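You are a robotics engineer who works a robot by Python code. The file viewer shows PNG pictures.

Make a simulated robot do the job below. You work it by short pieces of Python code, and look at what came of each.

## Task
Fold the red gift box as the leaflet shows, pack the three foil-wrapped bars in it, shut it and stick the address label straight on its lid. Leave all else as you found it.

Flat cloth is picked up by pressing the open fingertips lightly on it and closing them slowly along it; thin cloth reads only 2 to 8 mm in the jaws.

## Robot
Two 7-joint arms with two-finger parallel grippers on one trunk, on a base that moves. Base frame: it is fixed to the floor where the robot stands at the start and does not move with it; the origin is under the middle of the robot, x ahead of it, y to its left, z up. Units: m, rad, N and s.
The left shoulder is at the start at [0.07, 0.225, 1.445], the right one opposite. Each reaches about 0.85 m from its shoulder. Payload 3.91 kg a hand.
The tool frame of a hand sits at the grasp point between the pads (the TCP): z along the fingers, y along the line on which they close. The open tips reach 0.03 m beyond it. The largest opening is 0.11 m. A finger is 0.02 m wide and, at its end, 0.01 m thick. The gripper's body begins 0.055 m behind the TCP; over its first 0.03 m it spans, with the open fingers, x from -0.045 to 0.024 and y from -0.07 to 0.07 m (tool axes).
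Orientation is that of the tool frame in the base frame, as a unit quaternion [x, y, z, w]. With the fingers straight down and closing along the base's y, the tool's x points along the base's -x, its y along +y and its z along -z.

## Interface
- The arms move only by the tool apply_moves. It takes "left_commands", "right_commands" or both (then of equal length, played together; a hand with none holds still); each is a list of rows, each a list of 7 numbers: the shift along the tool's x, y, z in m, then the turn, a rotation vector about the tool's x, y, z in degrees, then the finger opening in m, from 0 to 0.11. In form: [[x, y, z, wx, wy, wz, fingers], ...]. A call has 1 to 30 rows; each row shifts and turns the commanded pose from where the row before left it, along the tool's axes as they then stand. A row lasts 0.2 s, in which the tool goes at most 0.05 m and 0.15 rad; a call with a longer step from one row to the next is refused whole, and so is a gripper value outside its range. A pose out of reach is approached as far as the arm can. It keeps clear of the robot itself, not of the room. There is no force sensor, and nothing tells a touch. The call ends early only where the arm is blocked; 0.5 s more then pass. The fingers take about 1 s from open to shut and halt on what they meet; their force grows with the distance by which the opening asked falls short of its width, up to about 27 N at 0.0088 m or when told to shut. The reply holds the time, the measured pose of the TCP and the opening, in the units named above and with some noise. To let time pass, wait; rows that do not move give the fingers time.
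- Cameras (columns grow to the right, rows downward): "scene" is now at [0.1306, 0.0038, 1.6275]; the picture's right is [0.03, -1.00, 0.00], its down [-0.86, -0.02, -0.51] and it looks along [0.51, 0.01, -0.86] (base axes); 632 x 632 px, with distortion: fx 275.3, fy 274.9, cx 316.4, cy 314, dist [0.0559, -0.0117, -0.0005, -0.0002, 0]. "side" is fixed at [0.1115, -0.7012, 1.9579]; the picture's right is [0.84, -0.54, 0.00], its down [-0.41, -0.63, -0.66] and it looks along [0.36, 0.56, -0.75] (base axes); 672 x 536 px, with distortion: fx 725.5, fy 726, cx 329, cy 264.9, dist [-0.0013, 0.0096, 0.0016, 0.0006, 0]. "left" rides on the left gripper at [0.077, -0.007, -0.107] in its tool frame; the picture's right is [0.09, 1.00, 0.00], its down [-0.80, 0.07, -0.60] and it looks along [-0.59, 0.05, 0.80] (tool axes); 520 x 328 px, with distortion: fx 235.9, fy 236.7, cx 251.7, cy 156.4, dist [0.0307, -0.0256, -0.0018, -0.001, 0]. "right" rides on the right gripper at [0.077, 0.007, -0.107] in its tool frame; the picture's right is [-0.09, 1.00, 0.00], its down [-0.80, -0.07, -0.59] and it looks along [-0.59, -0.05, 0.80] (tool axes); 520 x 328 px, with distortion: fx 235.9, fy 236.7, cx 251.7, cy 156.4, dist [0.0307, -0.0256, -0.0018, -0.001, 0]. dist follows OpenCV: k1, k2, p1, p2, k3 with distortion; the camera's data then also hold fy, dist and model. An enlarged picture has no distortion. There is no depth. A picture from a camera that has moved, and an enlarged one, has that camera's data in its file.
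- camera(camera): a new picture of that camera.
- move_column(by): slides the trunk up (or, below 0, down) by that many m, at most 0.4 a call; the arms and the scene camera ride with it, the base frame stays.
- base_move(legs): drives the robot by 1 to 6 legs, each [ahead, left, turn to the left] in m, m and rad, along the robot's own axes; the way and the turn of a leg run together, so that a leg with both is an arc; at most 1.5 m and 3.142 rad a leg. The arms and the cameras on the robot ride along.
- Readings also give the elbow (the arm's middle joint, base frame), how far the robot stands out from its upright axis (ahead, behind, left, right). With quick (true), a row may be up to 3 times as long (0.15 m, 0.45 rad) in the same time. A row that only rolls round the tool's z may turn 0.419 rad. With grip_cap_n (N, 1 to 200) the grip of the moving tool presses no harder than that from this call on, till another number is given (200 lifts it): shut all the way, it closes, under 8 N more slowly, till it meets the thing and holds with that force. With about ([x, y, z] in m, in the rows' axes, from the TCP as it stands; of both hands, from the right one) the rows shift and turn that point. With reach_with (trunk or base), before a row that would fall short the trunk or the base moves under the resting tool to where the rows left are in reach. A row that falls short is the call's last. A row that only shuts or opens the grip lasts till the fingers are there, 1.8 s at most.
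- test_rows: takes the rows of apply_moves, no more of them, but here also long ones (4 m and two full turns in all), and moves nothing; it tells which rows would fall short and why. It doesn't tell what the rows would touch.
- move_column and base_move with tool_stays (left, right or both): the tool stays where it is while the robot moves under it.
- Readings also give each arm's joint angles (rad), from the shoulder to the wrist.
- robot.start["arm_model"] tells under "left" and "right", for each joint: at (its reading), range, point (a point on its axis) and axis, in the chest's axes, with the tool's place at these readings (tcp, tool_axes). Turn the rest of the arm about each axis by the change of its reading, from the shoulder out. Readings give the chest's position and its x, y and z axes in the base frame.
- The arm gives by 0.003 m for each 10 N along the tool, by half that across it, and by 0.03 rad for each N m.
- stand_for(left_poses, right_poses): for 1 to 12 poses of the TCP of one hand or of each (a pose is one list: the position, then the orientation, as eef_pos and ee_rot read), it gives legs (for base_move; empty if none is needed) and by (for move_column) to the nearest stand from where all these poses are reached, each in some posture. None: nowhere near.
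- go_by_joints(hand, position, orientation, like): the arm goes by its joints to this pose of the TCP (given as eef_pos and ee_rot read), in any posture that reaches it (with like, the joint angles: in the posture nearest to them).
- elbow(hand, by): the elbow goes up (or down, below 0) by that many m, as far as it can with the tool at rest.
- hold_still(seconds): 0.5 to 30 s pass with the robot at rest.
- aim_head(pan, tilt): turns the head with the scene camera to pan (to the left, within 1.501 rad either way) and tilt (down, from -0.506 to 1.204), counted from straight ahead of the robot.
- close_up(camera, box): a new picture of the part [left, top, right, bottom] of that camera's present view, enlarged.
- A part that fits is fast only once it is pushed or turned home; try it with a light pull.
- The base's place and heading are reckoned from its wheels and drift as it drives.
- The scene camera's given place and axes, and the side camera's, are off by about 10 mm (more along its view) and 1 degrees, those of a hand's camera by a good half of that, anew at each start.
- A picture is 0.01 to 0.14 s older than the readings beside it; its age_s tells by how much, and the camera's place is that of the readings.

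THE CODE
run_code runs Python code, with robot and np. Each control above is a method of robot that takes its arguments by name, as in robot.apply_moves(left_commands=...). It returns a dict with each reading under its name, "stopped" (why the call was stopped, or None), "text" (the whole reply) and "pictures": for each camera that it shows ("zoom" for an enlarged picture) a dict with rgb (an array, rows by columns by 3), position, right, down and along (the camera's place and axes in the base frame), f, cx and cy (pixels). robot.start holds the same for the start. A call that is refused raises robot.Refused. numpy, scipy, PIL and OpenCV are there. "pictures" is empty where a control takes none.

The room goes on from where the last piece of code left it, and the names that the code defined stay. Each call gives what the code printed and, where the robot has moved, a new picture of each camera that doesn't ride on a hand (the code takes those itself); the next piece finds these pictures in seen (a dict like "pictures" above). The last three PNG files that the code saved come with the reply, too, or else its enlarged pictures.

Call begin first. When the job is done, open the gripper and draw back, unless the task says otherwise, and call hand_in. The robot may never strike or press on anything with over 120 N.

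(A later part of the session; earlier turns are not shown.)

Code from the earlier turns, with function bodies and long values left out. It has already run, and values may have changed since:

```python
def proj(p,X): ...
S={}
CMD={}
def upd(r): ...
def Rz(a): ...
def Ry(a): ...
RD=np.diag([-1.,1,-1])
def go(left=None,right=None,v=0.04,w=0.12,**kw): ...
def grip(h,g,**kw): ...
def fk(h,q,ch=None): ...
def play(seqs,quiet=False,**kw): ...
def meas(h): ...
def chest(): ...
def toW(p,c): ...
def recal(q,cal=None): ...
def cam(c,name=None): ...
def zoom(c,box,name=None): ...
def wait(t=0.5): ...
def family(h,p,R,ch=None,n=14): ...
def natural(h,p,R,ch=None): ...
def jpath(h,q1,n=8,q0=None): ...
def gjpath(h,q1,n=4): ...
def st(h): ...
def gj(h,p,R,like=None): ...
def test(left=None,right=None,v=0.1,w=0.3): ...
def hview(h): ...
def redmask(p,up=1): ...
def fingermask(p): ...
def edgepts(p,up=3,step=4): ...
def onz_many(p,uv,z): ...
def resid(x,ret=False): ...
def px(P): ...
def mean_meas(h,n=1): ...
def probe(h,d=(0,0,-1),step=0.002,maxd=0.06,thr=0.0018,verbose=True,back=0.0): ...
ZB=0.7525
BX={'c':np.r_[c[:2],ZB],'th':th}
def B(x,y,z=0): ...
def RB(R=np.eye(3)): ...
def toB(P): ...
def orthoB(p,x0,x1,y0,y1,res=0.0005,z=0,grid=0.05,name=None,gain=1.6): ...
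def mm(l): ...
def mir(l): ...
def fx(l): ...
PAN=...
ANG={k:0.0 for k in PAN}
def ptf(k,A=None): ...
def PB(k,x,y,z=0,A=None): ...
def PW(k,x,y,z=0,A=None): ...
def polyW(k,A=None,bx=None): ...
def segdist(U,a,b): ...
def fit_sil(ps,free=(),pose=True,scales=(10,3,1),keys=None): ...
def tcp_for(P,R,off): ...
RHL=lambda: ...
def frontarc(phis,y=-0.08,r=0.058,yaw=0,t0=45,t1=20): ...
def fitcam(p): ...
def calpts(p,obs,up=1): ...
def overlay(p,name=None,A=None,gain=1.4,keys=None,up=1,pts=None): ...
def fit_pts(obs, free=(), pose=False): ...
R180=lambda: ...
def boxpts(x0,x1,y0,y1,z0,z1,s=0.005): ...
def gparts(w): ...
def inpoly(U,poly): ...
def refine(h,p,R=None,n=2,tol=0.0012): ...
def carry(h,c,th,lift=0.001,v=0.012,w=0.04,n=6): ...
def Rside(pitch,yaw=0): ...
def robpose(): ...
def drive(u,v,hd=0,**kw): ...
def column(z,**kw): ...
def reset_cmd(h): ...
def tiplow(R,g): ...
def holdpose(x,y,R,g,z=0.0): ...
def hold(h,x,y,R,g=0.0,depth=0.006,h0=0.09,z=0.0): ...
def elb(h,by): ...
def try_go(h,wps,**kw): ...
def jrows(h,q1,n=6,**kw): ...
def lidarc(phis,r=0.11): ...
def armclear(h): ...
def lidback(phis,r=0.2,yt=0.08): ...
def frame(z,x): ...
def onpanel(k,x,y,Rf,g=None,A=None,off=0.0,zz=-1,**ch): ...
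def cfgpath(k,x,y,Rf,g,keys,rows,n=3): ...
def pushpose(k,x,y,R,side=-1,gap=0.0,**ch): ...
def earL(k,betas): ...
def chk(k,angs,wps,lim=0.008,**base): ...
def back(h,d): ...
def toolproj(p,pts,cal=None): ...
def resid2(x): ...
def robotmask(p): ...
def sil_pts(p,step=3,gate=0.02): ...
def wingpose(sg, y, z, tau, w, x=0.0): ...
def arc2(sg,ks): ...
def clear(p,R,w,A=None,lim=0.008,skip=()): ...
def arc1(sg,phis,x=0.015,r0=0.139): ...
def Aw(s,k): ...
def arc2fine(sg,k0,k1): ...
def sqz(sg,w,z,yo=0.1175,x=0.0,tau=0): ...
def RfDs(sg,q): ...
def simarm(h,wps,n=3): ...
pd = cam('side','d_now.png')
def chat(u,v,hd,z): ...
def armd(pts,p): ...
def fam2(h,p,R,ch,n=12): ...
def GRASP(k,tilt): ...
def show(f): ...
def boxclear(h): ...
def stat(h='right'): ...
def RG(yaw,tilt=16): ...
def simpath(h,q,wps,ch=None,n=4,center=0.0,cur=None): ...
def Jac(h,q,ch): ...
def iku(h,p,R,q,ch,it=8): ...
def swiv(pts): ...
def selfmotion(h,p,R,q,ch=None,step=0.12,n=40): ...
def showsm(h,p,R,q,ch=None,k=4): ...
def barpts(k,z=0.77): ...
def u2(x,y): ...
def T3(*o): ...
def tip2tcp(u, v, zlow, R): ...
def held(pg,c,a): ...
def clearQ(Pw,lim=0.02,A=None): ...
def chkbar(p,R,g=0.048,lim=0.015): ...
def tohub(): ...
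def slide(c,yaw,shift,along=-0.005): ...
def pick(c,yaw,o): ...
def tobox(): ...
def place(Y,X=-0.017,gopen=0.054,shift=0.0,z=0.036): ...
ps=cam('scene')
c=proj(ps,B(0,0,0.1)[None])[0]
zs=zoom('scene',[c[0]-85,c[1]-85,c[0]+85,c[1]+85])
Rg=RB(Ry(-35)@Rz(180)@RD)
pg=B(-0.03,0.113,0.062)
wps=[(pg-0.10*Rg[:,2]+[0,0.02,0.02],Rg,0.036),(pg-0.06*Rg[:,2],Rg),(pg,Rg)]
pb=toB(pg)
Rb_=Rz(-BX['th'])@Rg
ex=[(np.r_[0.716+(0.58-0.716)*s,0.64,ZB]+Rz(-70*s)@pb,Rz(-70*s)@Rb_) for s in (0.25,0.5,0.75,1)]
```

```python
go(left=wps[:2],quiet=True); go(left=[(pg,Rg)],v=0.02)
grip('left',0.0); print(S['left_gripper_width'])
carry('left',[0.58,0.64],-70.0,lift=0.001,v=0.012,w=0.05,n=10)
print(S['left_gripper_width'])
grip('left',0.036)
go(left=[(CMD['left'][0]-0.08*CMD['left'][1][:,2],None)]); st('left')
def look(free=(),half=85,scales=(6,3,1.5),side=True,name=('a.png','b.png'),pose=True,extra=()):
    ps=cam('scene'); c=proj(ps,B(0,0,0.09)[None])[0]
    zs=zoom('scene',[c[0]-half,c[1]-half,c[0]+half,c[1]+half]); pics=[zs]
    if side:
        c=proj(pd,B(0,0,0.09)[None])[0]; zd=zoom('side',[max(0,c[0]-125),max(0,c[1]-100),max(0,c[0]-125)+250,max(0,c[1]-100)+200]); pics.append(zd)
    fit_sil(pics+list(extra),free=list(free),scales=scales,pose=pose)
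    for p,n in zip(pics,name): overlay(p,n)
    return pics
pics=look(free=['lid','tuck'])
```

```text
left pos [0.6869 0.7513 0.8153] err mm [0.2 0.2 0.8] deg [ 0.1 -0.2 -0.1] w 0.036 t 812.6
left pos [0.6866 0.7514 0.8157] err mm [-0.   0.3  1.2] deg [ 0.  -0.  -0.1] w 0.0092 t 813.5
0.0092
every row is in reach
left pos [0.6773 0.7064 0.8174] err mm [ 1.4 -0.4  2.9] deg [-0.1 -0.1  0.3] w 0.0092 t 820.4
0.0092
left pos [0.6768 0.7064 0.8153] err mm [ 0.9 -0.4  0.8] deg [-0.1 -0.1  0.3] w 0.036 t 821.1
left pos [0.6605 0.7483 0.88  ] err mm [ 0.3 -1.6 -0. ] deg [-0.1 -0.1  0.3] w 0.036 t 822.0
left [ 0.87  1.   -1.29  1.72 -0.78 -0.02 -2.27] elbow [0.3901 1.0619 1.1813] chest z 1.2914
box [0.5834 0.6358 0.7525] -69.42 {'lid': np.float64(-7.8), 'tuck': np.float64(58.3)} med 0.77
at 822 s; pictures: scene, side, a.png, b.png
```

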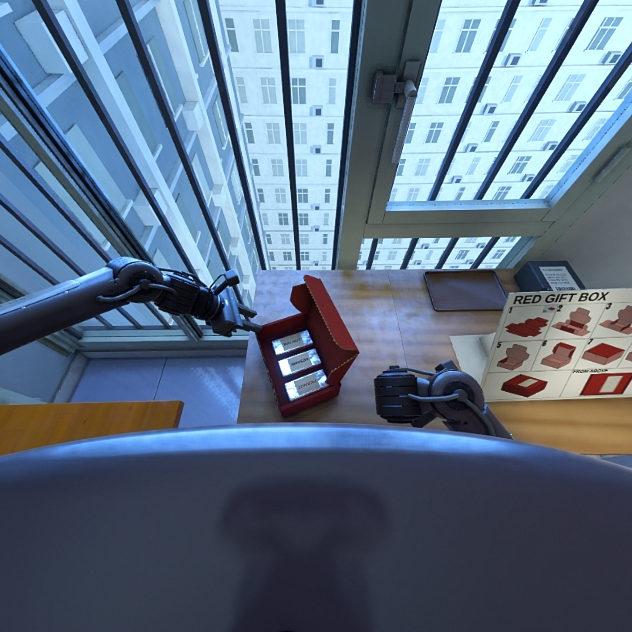

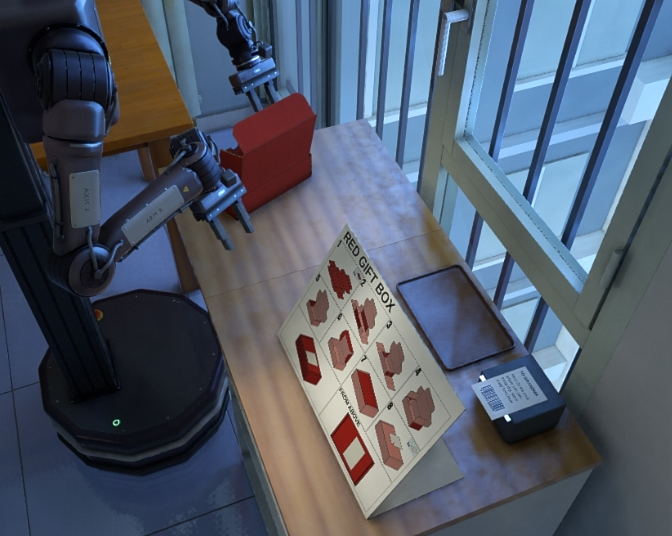

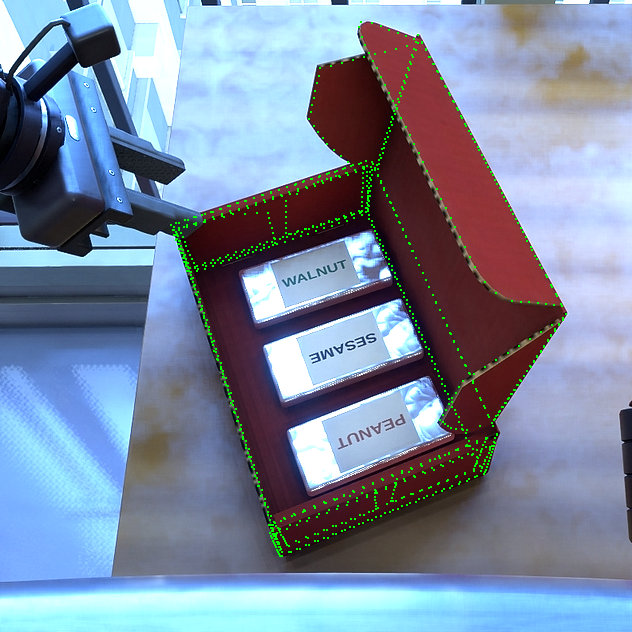

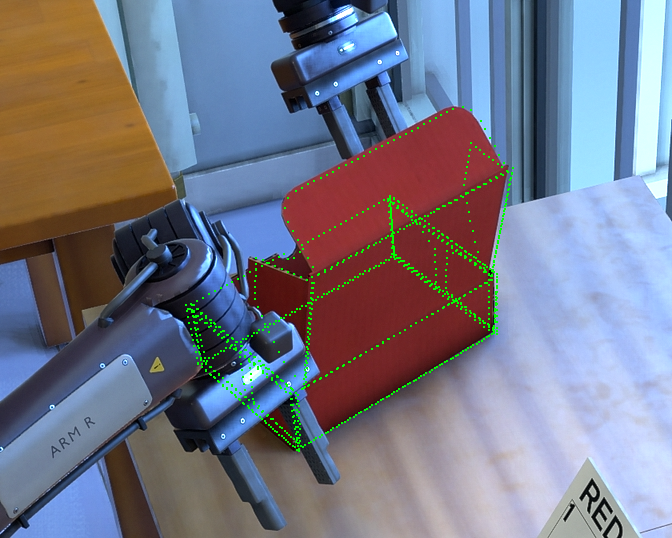

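```python
def RBS(d=35): return RB(Rz(180)@Ry(-(90-d))@Rz(180)@RD)
Rs=RBS(); print(np.round(Rs,2))
def bspose(gap,z=0.058,d=35,Y=0.0):
    R=RBS(d); xw=0.076+z*np.tan(np.radians(90-ANG['K']))   # outer face of back wall
    tip=B(xw+gap,Y,z)+R[:,0]*(-0.0)  # contact: upper or lower tip edge
    # leading edge is the upper one (tool +x side)
    return tip-R[:,0]*0.01-R[:,2]*0.03,R
pbs,Rs=bspose(0.0); print(pbs,clear(pbs,Rs,0.10,lim=0.03))
f=fam2('right',pbs,Rs,chest(),n=20); show(sorted([x for x in f if x[1]>0.05],key=lambda x:x[3][2])[::2])
mid=[(np.array([0.54,0.36,0.89]),Rz(180)@RD,0.10),(np.array([0.60,0.39,0.88]),Rz(60)@Ry(-25)@Rz(180)@RD),(bspose(0.08)[0]+[0,0,0.03],Rs),bspose(0.02),bspose(0.0)]
test(right=mid)
simpath('right',S['right_joint angles'],mid,center=0.1)
```

```text
[[-0.2   0.94 -0.29]
 [ 0.54  0.35  0.77]
 [ 0.82 -0.   -0.57]]
[0.6224 0.5318 0.8195] {'f+:K': 1, 'f+:lid': 10, 'f-:K': 1, 'f-:lid': 10, 'cam:lid': 18, 'cam:tuck': 19}
     d 0.143 mg 0.06 [ 0.82  0.4  -1.13  0.84 -1.33  0.39  2.94] [0.45 0.27 1.1 ]
     d 0.151 mg 0.28 [ 1.3   0.46 -2.28  1.18 -0.12  0.87 -2.4 ] [0.49 0.25 1.21]
right hand would fall short: row 5, 6, 7, 8, 9, 10, 11, 12, 13, 14 (row 5: the arm would meet the robot's body; short by 0.017 m and 0.279 rad; another posture of the arm reaches the last pose; with reach_with the robot looks for a place from which the rows are in reach)
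[0.54 0.36 0.89] e 0.000 mg 0.10 d 0.182 [-0.15 -0.28  0.3   2.06 -0.71 -1.91 -2.83] [0.21 0.45 1.  ]
[0.6  0.39 0.88] e 0.097 mg 0.02 d 0.181 [ 0.01 -0.38  0.39  1.86 -1.45 -1.6  -2.98] [0.26 0.48 1.01]
[0.651 0.457 0.85 ] e 0.000 mg 0.02 d 0.118 [ 1.2   0.57 -1.87  1.   -0.85  0.95 -2.98] [0.48 0.22 1.19]
[0.629 0.513 0.82 ] e 0.000 mg 0.28 d 0.122 [ 1.26  0.5  -2.18  1.13 -0.29  0.91 -2.54] [0.49 0.24 1.2 ]
[0.622 0.532 0.82 ] e 0.000 mg 0.39 d 0.143 [ 1.25  0.49 -2.16  1.17 -0.29  0.86 -2.52] [0.49 0.24 1.2 ]
at 822 s; pictures: scene, side
```

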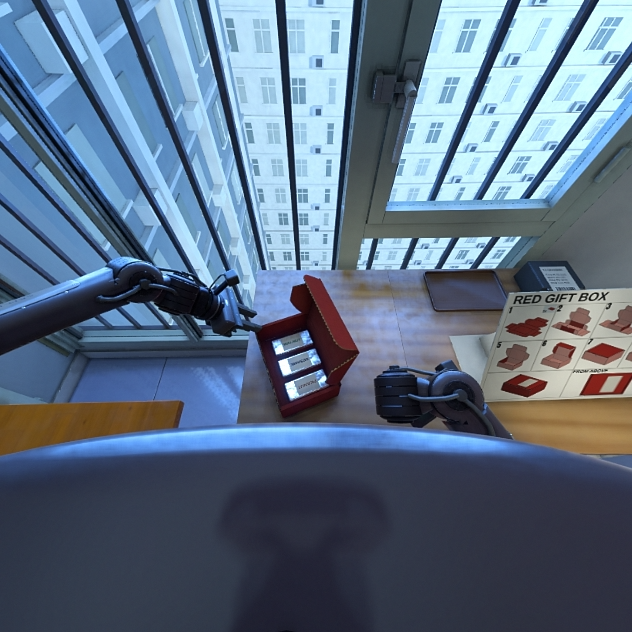

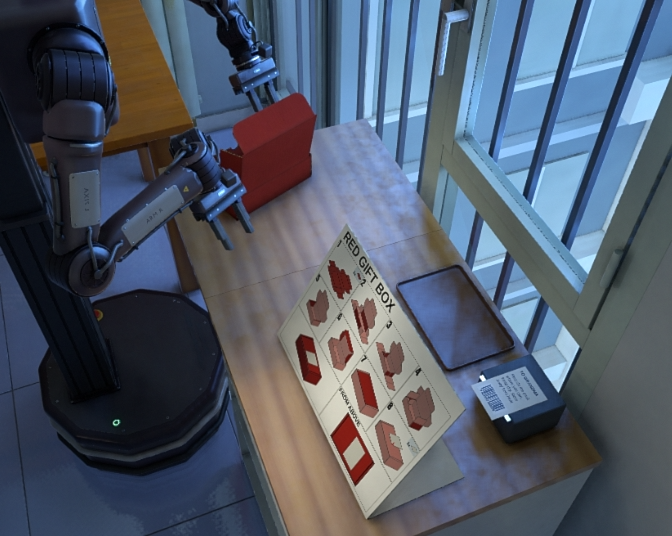

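```python
def RBS(d=40): return RB(Rz(180)@Ry(-(90-d))@RD)
def bspose(gap,z=0.058,d=40,Y=0.0,K=None):
    R=RBS(d); xw=0.076+z*np.tan(np.radians(90-(K or ANG['K'])))
    return B(xw+gap,Y,z)+R[:,0]*0.01-R[:,2]*0.03,R
pbs,Rs=bspose(0.0); print(pbs,clear(pbs,Rs,0.10,lim=0.03))
showsm('right',pbs,Rs,[1.26,0.5,-2.18,1.13,-0.29,0.91,0.6])
mid=[(np.array([0.52,0.39,0.87]),Rz(115)@RD,0.10),(np.array([0.60,0.43,0.86]),Rz(112)@Ry(-25)@RD),(bspose(0.05)[0]+[0,0,0.02],Rs),bspose(0.02),bspose(0.0)]
for w_ in mid: print(clear(w_[0],w_[1],0.10,lim=0.02))
test(right=mid)
simpath('right',S['right_joint angles'],mid,center=0.1)
```

```text
[0.6221 0.5326 0.8221] {'f+:K': 1, 'f+:lid': 9, 'f-:K': 1, 'f-:lid': 9, 'body:lid': 28}
[0.622 0.533 0.822] 26
   sw   66 d 0.145 [ 0.7   0.35 -0.81  0.88 -1.45  0.04 -0.23] [0.43 0.28 1.08]
   sw   80 d 0.146 [ 0.81  0.44 -1.12  0.97 -1.29  0.29 -0.1 ] [0.44 0.26 1.11]
   sw   93 d 0.149 [ 0.94  0.5  -1.43  1.06 -1.08  0.49  0.06] [0.46 0.24 1.13]
   sw  104 d 0.153 [ 1.08  0.53 -1.72  1.14 -0.84  0.63  0.25] [0.47 0.23 1.16]
   sw  115 d 0.159 [ 1.22  0.52 -1.99  1.21 -0.56  0.72  0.46] [0.48 0.23 1.19]
   sw  124 d 0.162 [ 1.33  0.48 -2.25  1.24 -0.25  0.77  0.69] [0.5  0.24 1.22]
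   sw  134 d 0.164 [ 1.42  0.4  -2.49  1.25  0.07  0.78  0.92] [0.51 0.26 1.23]
   sw  136 d 0.164 [ 1.44  0.38 -2.55  1.25  0.15  0.78  0.98] [0.51 0.27 1.24]
{}
{}
{}
{}
{'f+:K': 1, 'f+:lid': 9, 'f-:K': 1, 'f-:lid': 9}
right hand would fall short: row 5, 6, 7, 8 (row 5: the arm would meet the robot's body; short by 0.031 m and 0.192 rad; another posture of the arm reaches the last pose; with reach_with the robot looks for a place from which the rows are in reach)
[0.52 0.39 0.87] e 0.000 mg 0.20 d 0.212 [-0.3  -0.09  0.04  2.09 -0.34 -1.8  -1.77] [0.17 0.4  1.  ]
[0.6  0.43 0.86] e 0.000 mg 0.05 d 0.177 [ 0.1  -0.3   0.22  1.68  0.13 -1.96 -2.28] [0.29 0.46 1.01]
[0.64  0.486 0.842] e 0.008 mg 0.02 d 0.174 [ 0.42 -0.38  0.51  1.18  0.42 -1.99 -2.6 ] [0.37 0.47 1.04]
[0.629 0.514 0.822] e 0.000 mg 0.02 d 0.198 [ 0.38 -0.38  0.39  1.15  0.7  -1.97 -2.81] [0.36 0.47 1.04]
[0.622 0.533 0.822] e 0.000 mg 0.02 d 0.219 [ 0.37 -0.38  0.3   1.13  0.89 -1.98 -2.93] [0.36 0.48 1.04]
at 822 s; pictures: scene, side
```

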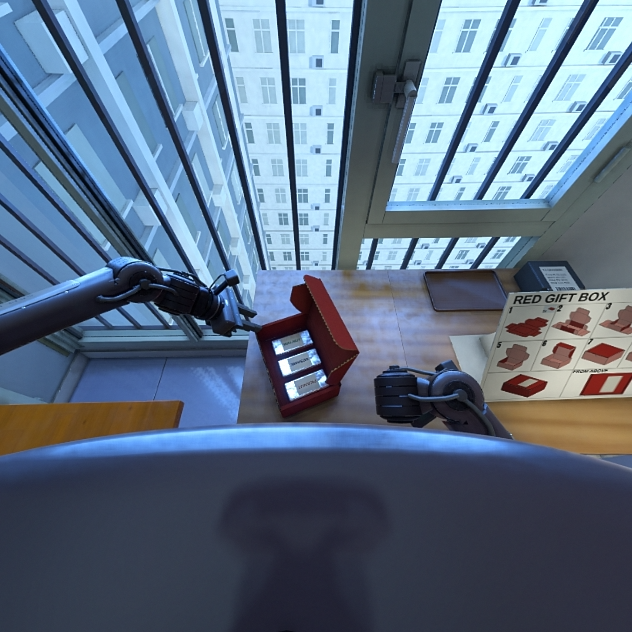

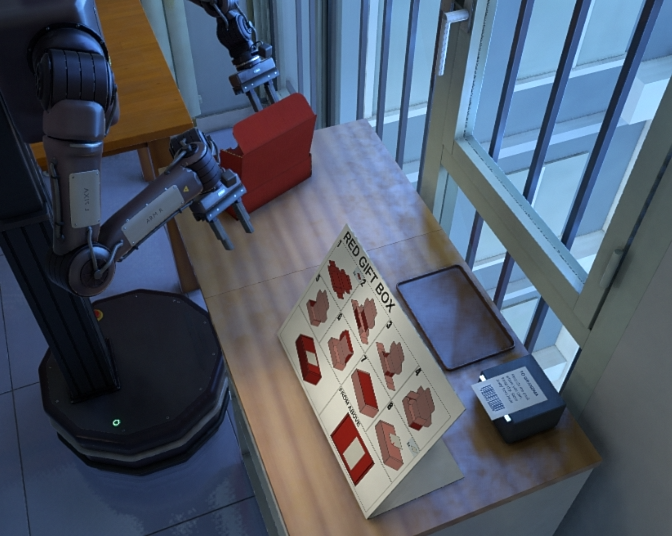

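```python
w1=(np.array([0.60,0.37,0.85]),Ry(-38)@Rz(120)@Ry(10)@RD,0.10)
print(clear(w1[0],w1[1],0.1,lim=0.03)); test(right=[w1])
q1=simpath('right',S['right_joint angles'],[w1]); showsm('right',w1[0],w1[1],q1)
go(right=[w1]); stat()
elb('right',1.19-S['right_elbow'][2]); stat()
mid=[(np.array([0.64,0.44,0.85]),Rz(112)@Ry(-25)@RD),(bspose(0.05)[0]+[0,0,0.01],Rs),bspose(0.02),bspose(0.0)]
test(right=mid); simpath('right',S['right_joint angles'],mid,center=0.1)
```

```text
{}
every row is in reach
[0.6  0.37 0.85] e 0.000 mg 0.32 d 0.195 [ 1.23  0.96 -2.22  2.03  0.06 -1.12 -0.25] [0.4  0.13 1.22]
[0.6  0.37 0.85] 44
   sw  -25 d 0.199 [-0.48 -0.32 -0.01  2.02  0.32 -0.7  -2.64] [0.12 0.47 1.03]
   sw   -4 d 0.199 [-0.47 -0.   -0.18  2.02  0.43 -0.76 -2.36] [0.12 0.38 1.02]
   sw   16 d 0.199 [-0.41  0.31 -0.36  2.01  0.51 -0.83 -2.07] [0.14 0.29 1.02]
   sw   35 d 0.199 [-0.29  0.59 -0.56  2.01  0.54 -0.91 -1.77] [0.18 0.22 1.04]
   sw   51 d 0.199 [-0.11  0.81 -0.81  2.01  0.53 -0.98 -1.48] [0.22 0.17 1.07]
   sw   65 d 0.199 [ 0.13  0.95 -1.08  2.01  0.48 -1.03 -1.22] [0.27 0.14 1.11]
   sw   75 d 0.199 [ 0.41  1.03 -1.38  2.02  0.41 -1.07 -0.98] [0.3  0.12 1.14]
   sw   85 d 0.199 [ 0.69  1.05 -1.67  2.02  0.32 -1.09 -0.76] [0.33 0.12 1.16]
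   sw   94 d 0.199 [ 0.97  1.03 -1.96  2.03  0.2  -1.11 -0.52] [0.37 0.12 1.19]
   sw  104 d 0.198 [ 1.23  0.96 -2.22  2.03  0.06 -1.12 -0.25] [0.4  0.13 1.22]
   sw  115 d 0.199 [ 1.43  0.84 -2.42  2.03 -0.11 -1.12  0.07] [0.44 0.15 1.25]
   sw  124 d 0.199 [ 1.55  0.72 -2.54  2.03 -0.24 -1.1   0.33] [0.46 0.18 1.27]
right pos [0.6009 0.3703 0.8504] err mm [0.9 0.3 0.4] deg [ 0.1 -0.2 -0. ] w 0.1006 t 824.0
right [ 1.18  1.   -2.18  2.05  0.13 -1.12 -0.34] elbow [0.3941 0.1252 1.2122] chest z 1.2883
   leaflet 0.198 box 0.115
None
right [ 1.    1.04 -1.99  2.05  0.23 -1.11 -0.53] elbow [0.3688 0.1161 1.1921] chest z 1.2897
[ 1.1 -0.   0.1] [ 0.1 -0.2  0.1]
right [ 1.    1.04 -1.99  2.05  0.23 -1.11 -0.53] elbow [0.3688 0.1161 1.1921] chest z 1.2897
   leaflet 0.198 box 0.114
every row is in reach
[0.64 0.44 0.85] e 0.000 mg 0.27 d 0.155 [ 1.1   0.69 -1.48  1.35 -1.19  0.13  0.18] [0.45 0.19 1.18]
[0.64  0.486 0.832] e 0.000 mg 0.35 d 0.130 [ 1.09  0.56 -1.65  1.05 -1.    0.68  0.1 ] [0.47 0.22 1.16]
[0.629 0.514 0.822] e 0.000 mg 0.49 d 0.133 [ 1.05  0.54 -1.63  1.09 -0.95  0.63  0.15] [0.47 0.23 1.16]
[0.622 0.533 0.822] e 0.000 mg 0.52 d 0.144 [ 1.03  0.53 -1.61  1.13 -0.94  0.58  0.18] [0.46 0.23 1.15]
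at 825 s; pictures: scene, side
```

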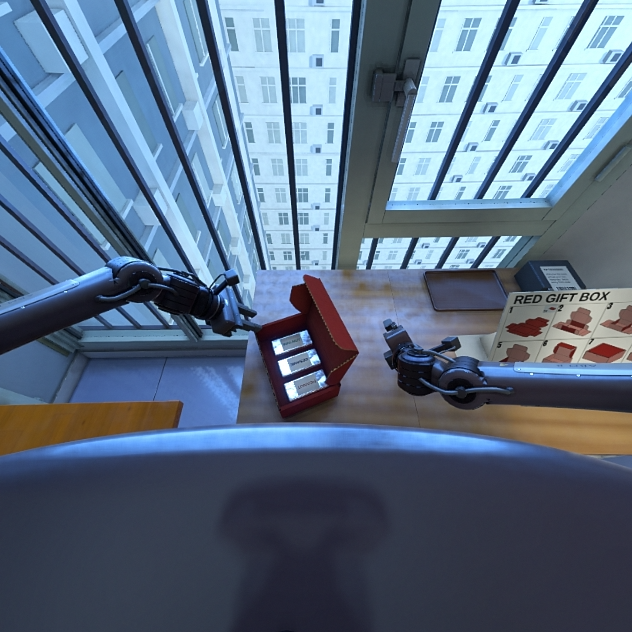

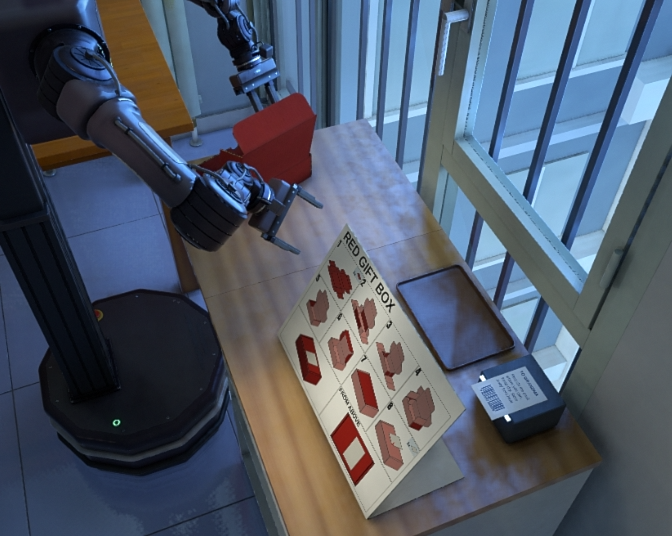

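```python
mid=[(np.array([0.63,0.44,0.85]),Rz(112)@Ry(-20)@RD),(bspose(0.03)[0]+[0,0,0.005],RBS())]
for w_ in mid:
    go(right=[w_],quiet=True); stat()
go(right=[bspose(0.015)]); stat()
pr=cam('right')
def RV(t=18): return RB(Ry(-t)@Rz(-90)@RD)
wl=[(B(-0.11,0.06,0.19),RB(Ry(-25)@Rz(-135)@RD),0.06),(B(-0.09,0.0,0.20),RV())]
for w_ in wl: print(clear(w_[0],w_[1],0.06,lim=0.03))
test(left=wl); go(left=wl); st('left')
pl=cam('left')
pics=look(free=['K','lid','tuck','dL','dR'],side=False,extra=[pr,pl])
overlay(pr,'b.png',up=2); overlay(pl,'c.png',up=2);
```

```text
right [ 0.96  0.7  -1.26  1.43 -1.31 -0.09  0.18] elbow [0.4324 0.1912 1.1583] chest z 1.2904
   leaflet 0.158 box 0.169
right [ 0.91  0.52 -1.3   1.02 -1.22  0.45 -0.06] elbow [0.4532 0.2342 1.1277] chest z 1.2909
   leaflet 0.131 box 0.175
right pos [0.6269 0.52   0.8243] err mm [-0.4  1.4  2.2] deg [-0.1 -0.2  0.1] w 0.1006 t 830.0
right [ 0.89  0.51 -1.3   1.04 -1.19  0.42 -0.03] elbow [0.4473 0.2374 1.1238] chest z 1.29
   leaflet 0.138 box 0.161
{}
{}
every row is in reach
left pos [0.5517 0.7199 0.9541] err mm [ 0.  -0.2  1.6] deg [0.3 0.1 0.3] w 0.0597 t 833.3
left [ 0.96  0.98 -1.2   2.18 -1.31 -0.33 -0.14] elbow [0.4035 1.0598 1.1941] chest z 1.2913
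box [0.5837 0.6368 0.7525] -69.34 {'K': np.float64(83.6), 'lid': np.float64(-5.4), 'tuck': np.float64(57.9), 'dL': np.float64(80.6), 'dR': np.float64(76.6)} med 0.53
at 833 s; pictures: scene, side, a.png, b.png, c.png
```

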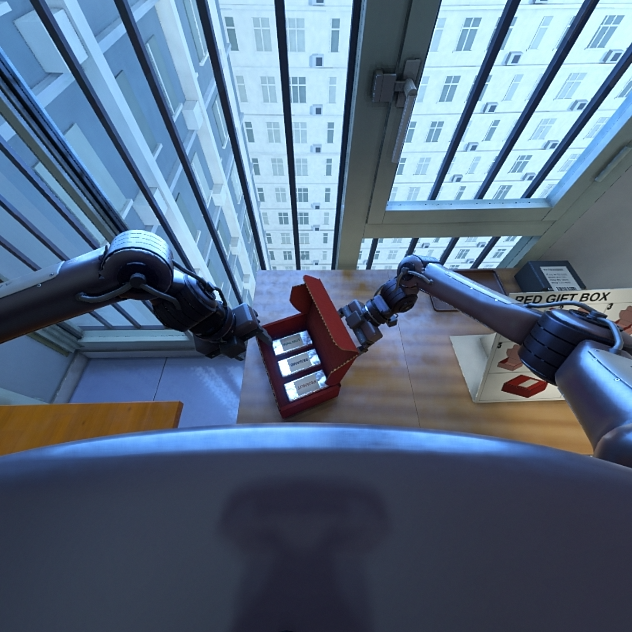

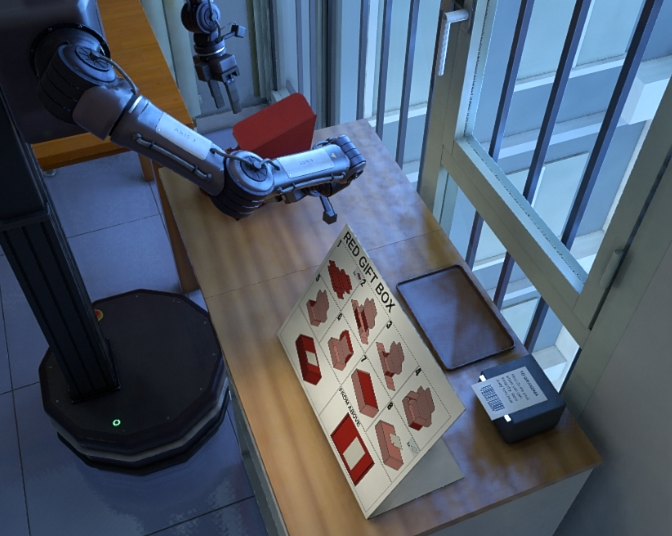

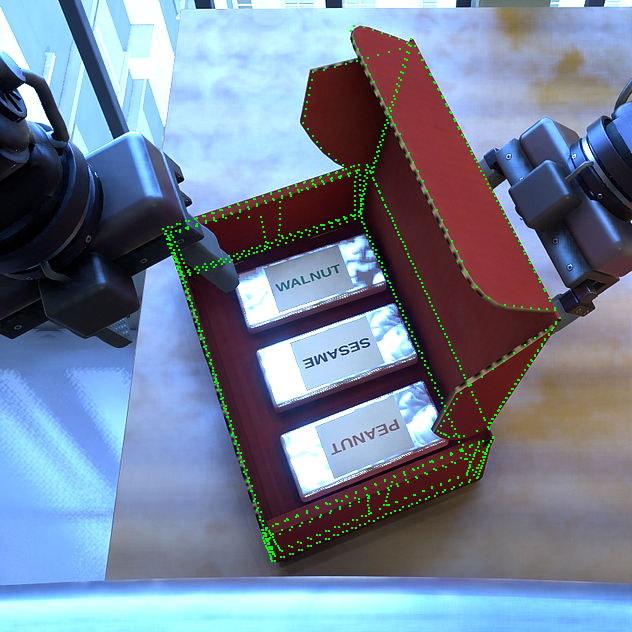

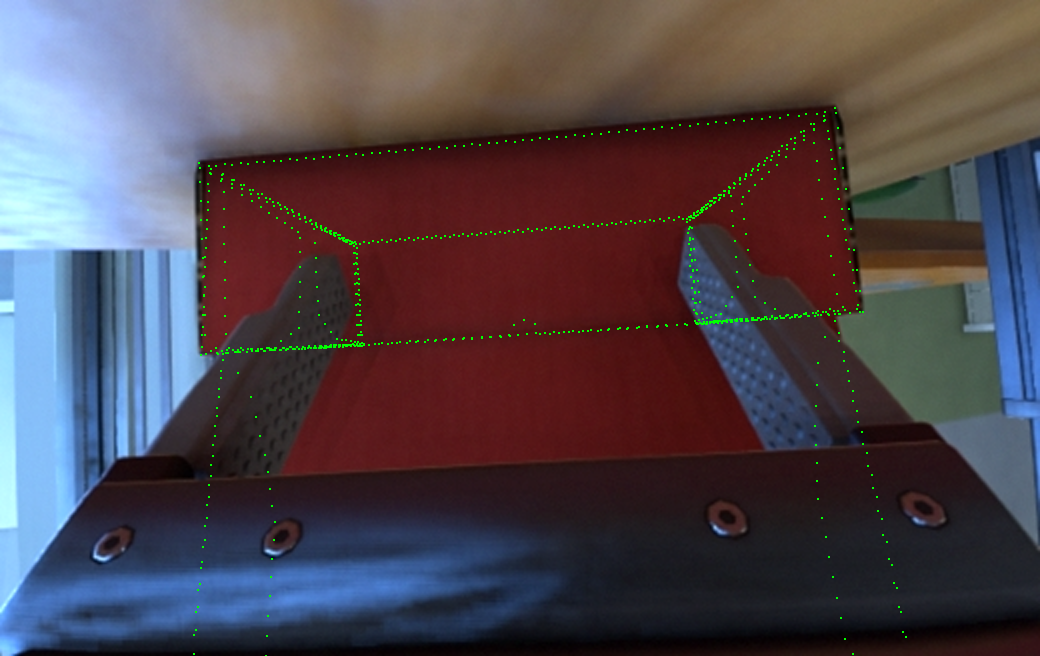

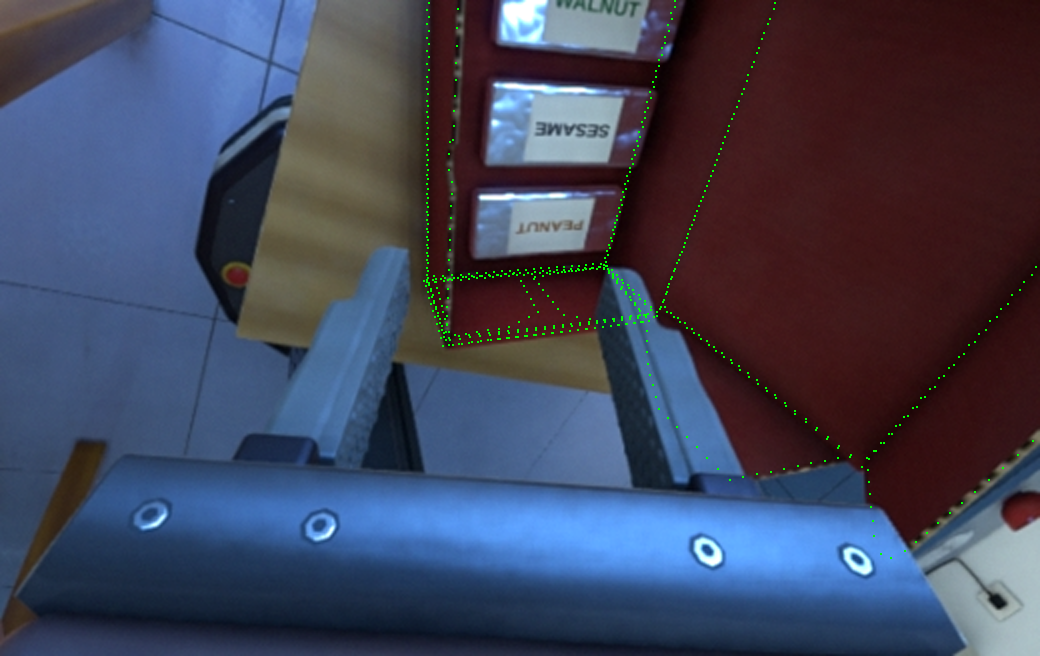

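```python
pbs,Rs=bspose(-0.0005); go(right=[(pbs,Rs)],v=0.008); refine('right',pbs); stat()
TV=18
def AA(a,th):
    A=dict(ANG); A['lid']=a-A['K']; A['tuck']=th; return A
def vaxes(t=TV): 
    return RB(np.array([np.cos(np.radians(t)),0,np.sin(np.radians(t))])),RB(np.array([np.sin(np.radians(t)),0,-np.cos(np.radians(t))]))
def vpose(a,th,w=0.058,d=38,t=TV,gap=0.0):
    A=AA(a,th); c,z=vaxes(t); n=-RB(ptf('tuck',A)[0])[:,2]
    if a+th<180+t: Pin=PW('tuck',290+d+10,0,-2,A)+0.01*c
    else: Pin=PW('tuck',290+d,0,-2,A)
    return (Pin+n*gap+c*w/2-0.03*z,RV(t),w)
SCH=[(78.2,58),(85,61),(92,64),(100,68),(107,72),(113,77),(118,81),(123,85),(129,89),(135,93),(141,98),(146,102),(150,105),(153,106),(156,105),(159,103.5)]
for a,th in SCH:
    w_=vpose(a,th); A=AA(a,th)
    print(a,th,np.round(toB(w_[0])*1000),'tip',np.round(toB(PW('tuck',355.5,0,-2,A))*1000)[[0,2]],clear(w_[0],w_[1],0.058,A,lim=0.012))
app=[(B(-0.08,0,0.30),RV(),0.058),(vpose(78.2,58,gap=0.012)[0]+[0,0,0.025],RV()),vpose(78.2,58,gap=0.006)]
test(left=app+[vpose(*s) for s in SCH])
```

```text
right pos [0.6223 0.5337 0.8233] err mm [-0.7  1.1  1.2] deg [-0.1 -0.2 -0.1] w 0.1007 t 834.1
right refined [ 1.7  0.7 -1.9]
right [ 0.88  0.49 -1.29  1.05 -1.18  0.4  -0.01] elbow [0.4495 0.2426 1.1198] chest z 1.2909
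   leaflet 0.146 box 0.147
78.2 58 [105.  -0. 286.] tip [ 65. 258.] {'f-:tuck': 0}
85 61 [ 83.  -0. 282.] tip [ 41. 251.] {'f-:tuck': 0}
92 64 [ 61.  -0. 275.] tip [ 17. 242.] {'f-:tuck': 0}
100 68 [ 38.  -0. 264.] tip [ -7. 227.] {'f-:tuck': 0}
107 72 [ 20.  -0. 251.] tip [-26. 210.] {'f-:tuck': 0}
113 77 [  6.  -0. 236.] tip [-39. 193.] {'f-:tuck': 0}
118 81 [ -4.  -0. 224.] tip [-48. 177.] {'f-:tuck': 0}
123 85 [-12.  -0. 212.] tip [-55. 161.] {'f-:tuck': 0}
129 89 [-21.  -0. 197.] tip [-61. 143.] {'f-:tuck': 0}
135 93 [-28.   0. 182.] tip [-65. 124.] {'f-:tuck': 0}
141 98 [-32.  -0. 166.] tip [-65. 105.] {'f+:lid': 10, 'f-:tuck': 0}
146 102 [-35.  -0. 153.] tip [-63.  91.] {'f+:lid': 7, 'f-:tuck': 0}
150 105 [-36.  -0. 143.] tip [-61.  79.] {'f+:lid': 5, 'f-:tuck': 0}
153 106 [-37.  -0. 136.] tip [-60.  72.] {'f+:lid': 3, 'f-:tuck': 0}
156 105 [-39.  -0. 129.] tip [-61.  64.] {'f+:lid': 1, 'f-:tuck': 0}
159 103.5 [-41.  -0. 122.] tip [-62.  57.] {'f+:lid': 0, 'f-:tuck': 0}
every row is in reach
at 835 s; pictures: scene, side
```

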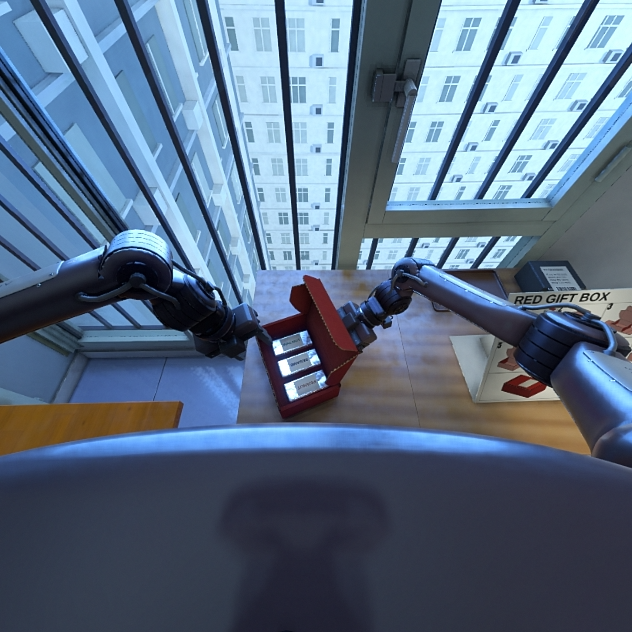

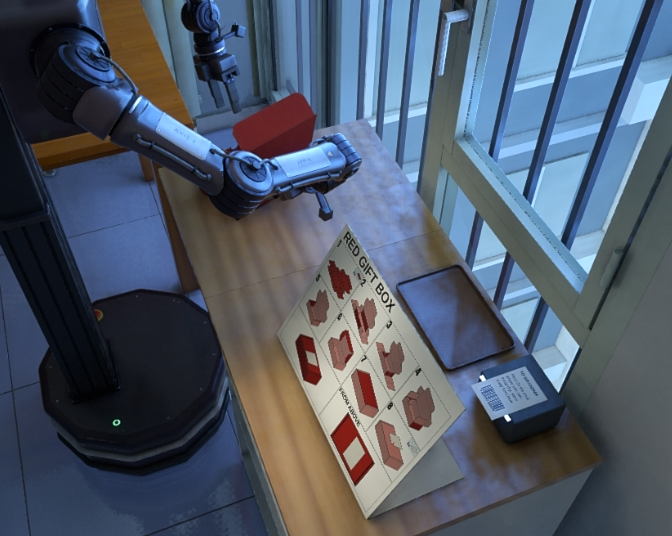

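```python
go(left=app[:2],quiet=True); go(left=[app[2]],v=0.01); st('left')
pl=cam('left'); overlay(pl,'c.png',up=2)
go(left=[vpose(*s) for s in SCH[:5]],v=0.012)
ANG.update(AA(*SCH[4]))
pl=cam('left'); pr=cam('right')
pics=look(free=['K','lid','tuck','dL','dR'],side=False,extra=[pr,pl])
overlay(pl,'b.png',up=2); print('a',ANG['K']+ANG['lid'])
```

```text
left pos [0.6226 0.5354 1.0436] err mm [0.2 1.1 0.7] deg [-0.   0.1  0.2] w 0.0579 t 839.4
left [ 1.68  0.32 -1.68  1.78 -1.17  0.    0.28] elbow [0.5382 0.8941 1.3236] chest z 1.2918
left pos [0.5909 0.6198 1.0047] err mm [0.2 1.3 1.5] deg [-0.   0.   0.2] w 0.0579 t 841.9
box [0.5834 0.6351 0.7525] -69.48 {'K': np.float64(87.4), 'lid': np.float64(15.9), 'tuck': np.float64(81.9), 'dL': np.float64(80.6), 'dR': np.float64(77.5)} med 0.32
a 103.35897454326052
at 842 s; pictures: scene, side, c.png, a.png, b.png
```

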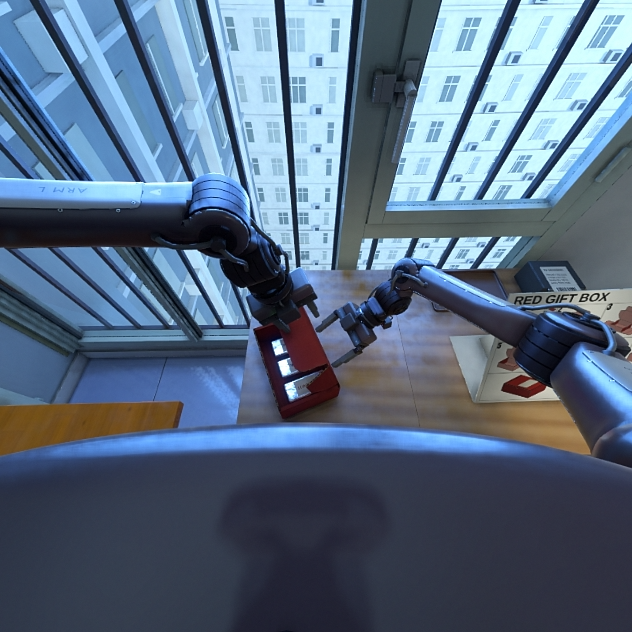

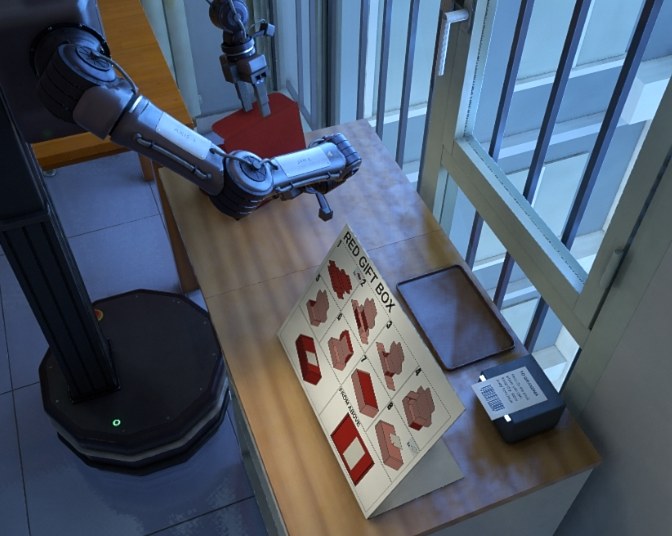

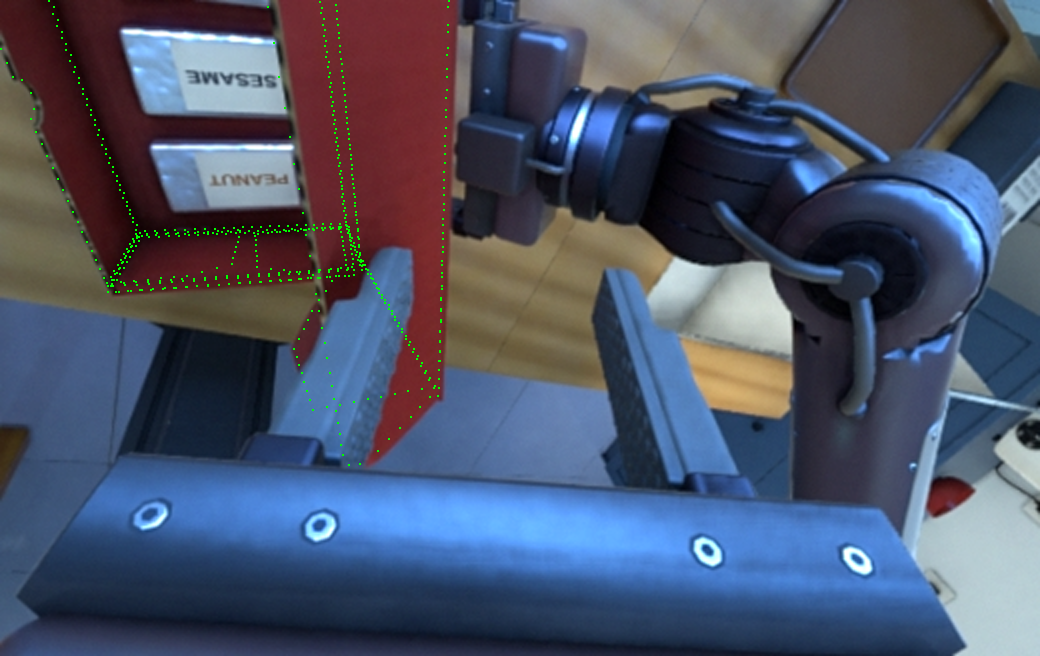

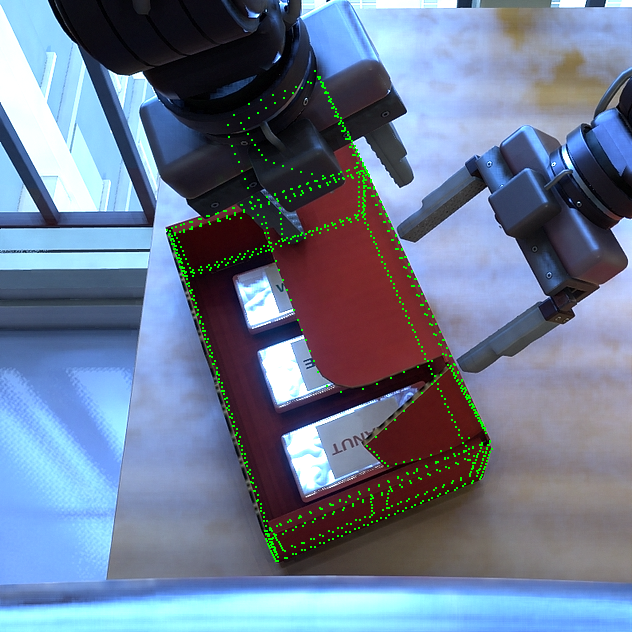

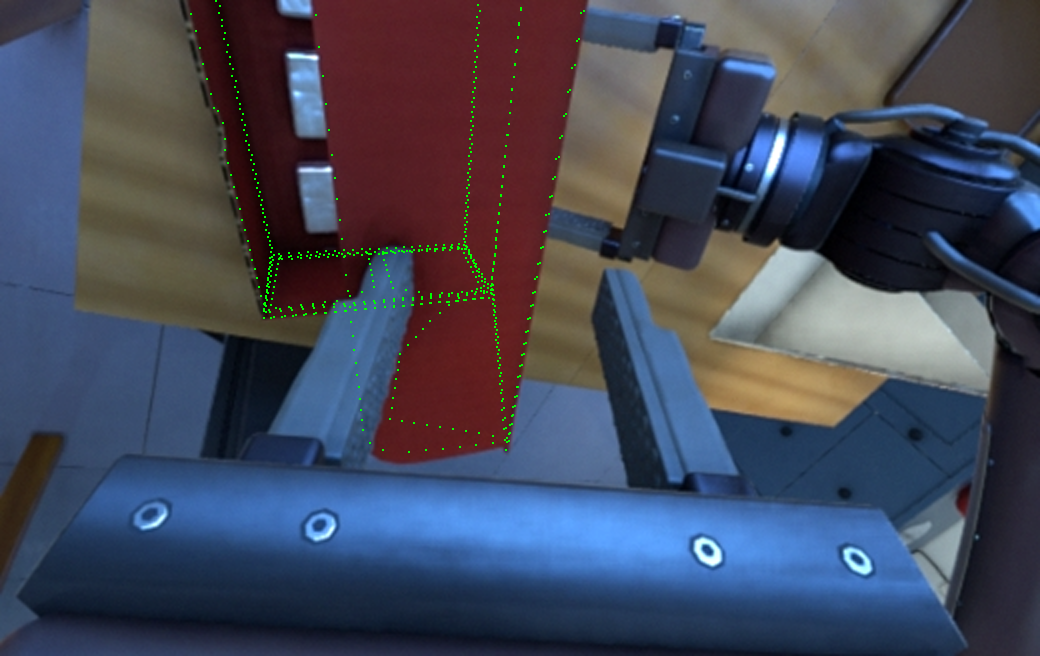

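```python
pics=look(free=['K','lid','tuck','dL','dR'],side=True,extra=[pr,pl]); print('a',ANG['K']+ANG['lid'])
def contact(w=0.058,t=TV):
    p,R=meas('left'); c,z=vaxes(t); Pin=p+0.03*R[:,2]-c*S['left_gripper_width']/2; Rk,tk=ptf('tuck')
    for nm,P in (('in',Pin),('out',Pin-0.01*c)):
        L=(toB(P)-tk)@Rk*1000; print(nm,'d %.1f gap %.1f'%(L[0]-290,-2-L[2]),end='; ')
    Rk,tk=ptf('lid'); L=(toB(Pin+c*S['left_gripper_width'])-tk)@Rk*1000; print('far: s %.1f gap %.1f'%(L[0]-145.5,-2-L[2]))
contact()
ps=cam('scene'); c=proj(ps,B(0.055,-0.105,0.08)[None])[0]; zz=zoom('scene',[c[0]-30,c[1]-30,c[0]+30,c[1]+30]); overlay(zz,'c.png',keys=[],gain=2.5);
```

```text
box [0.5832 0.6348 0.7525] -69.61 {'K': np.float64(87.6), 'lid': np.float64(15.5), 'tuck': np.float64(75.1), 'dL': np.float64(59.8), 'dR': np.float64(77.9)} med 0.43
a 103.15425167257465
in d 45.6 gap 1.2; out d 55.0 gap -2.2; far: s 163.2 gap 13.2
at 842 s; pictures: a.png, b.png, c.png
```

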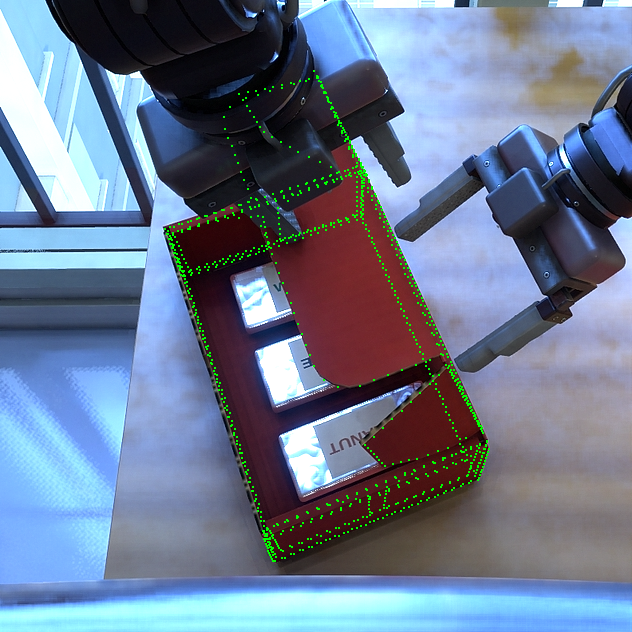

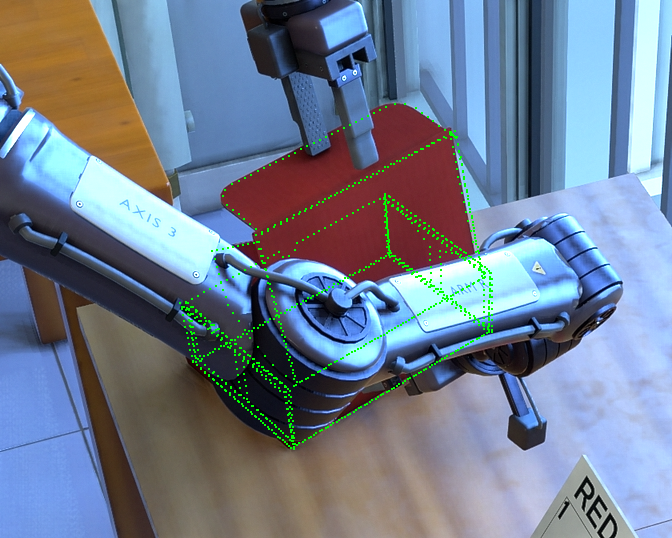

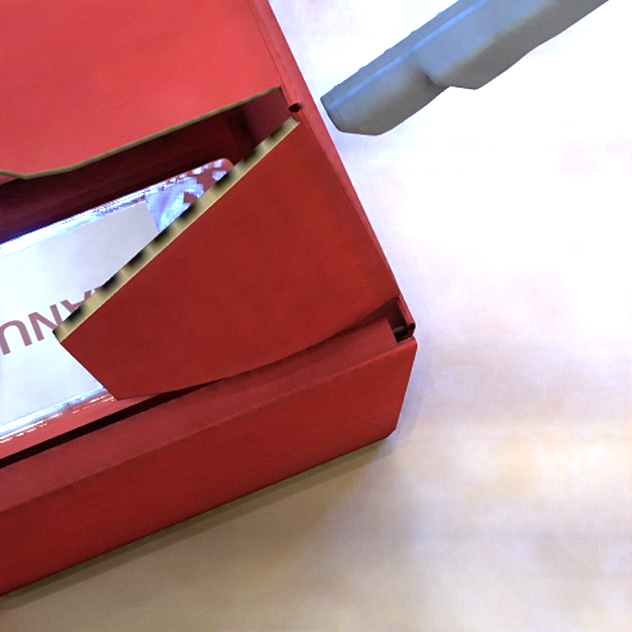

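```python
ANG['dL']=80.6
pbs,Rs=bspose(0.0); print('backstop move',np.round((pbs-meas('right')[0])*1000,1)); 
go(right=[(CMD['right'][0]+(pbs-meas('right')[0])*[1,1,0],Rs)],v=0.005)
go(left=[vpose(a,th,d=42) for a,th in [(107,77),(112,80),(117,83),(123,87)]],v=0.008)
ANG.update(AA(123,87))
pl=cam('left'); pr=cam('right')
pics=look(free=['K','lid','tuck','dR'],side=True,extra=[pr,pl]); print('a',ANG['K']+ANG['lid']); contact()
ps=cam('scene'); c=proj(ps,B(0.02,-0.105,0.09)[None])[0]; zz=zoom('scene',[c[0]-35,c[1]-35,c[0]+35,c[1]+35]); overlay(zz,'c.png',keys=[],gain=2.5);
```

```text
backstop move [-2.5  1.   1.2]
right pos [0.6201 0.5345 0.8208] err mm [-1.8  0.9  0.5] deg [ 0.1 -0.  -0.1] w 0.1006 t 843.1
left pos [0.5768 0.6527 0.9654] err mm [ 0.6 -1.2  3.9] deg [-0.6 -0.1 -0.1] w 0.0589 t 845.3
box [0.5829 0.6348 0.7525] -69.40 {'K': np.float64(89.6), 'lid': np.float64(26.4), 'tuck': np.float64(89.7), 'dR': np.float64(80.4)} med 0.66
a 116.05677146695643
in d 54.3 gap -2.5; out d 64.2 gap -1.1; far: s 135.0 gap 3.0
at 845 s; pictures: scene, side, a.png, b.png, c.png
```

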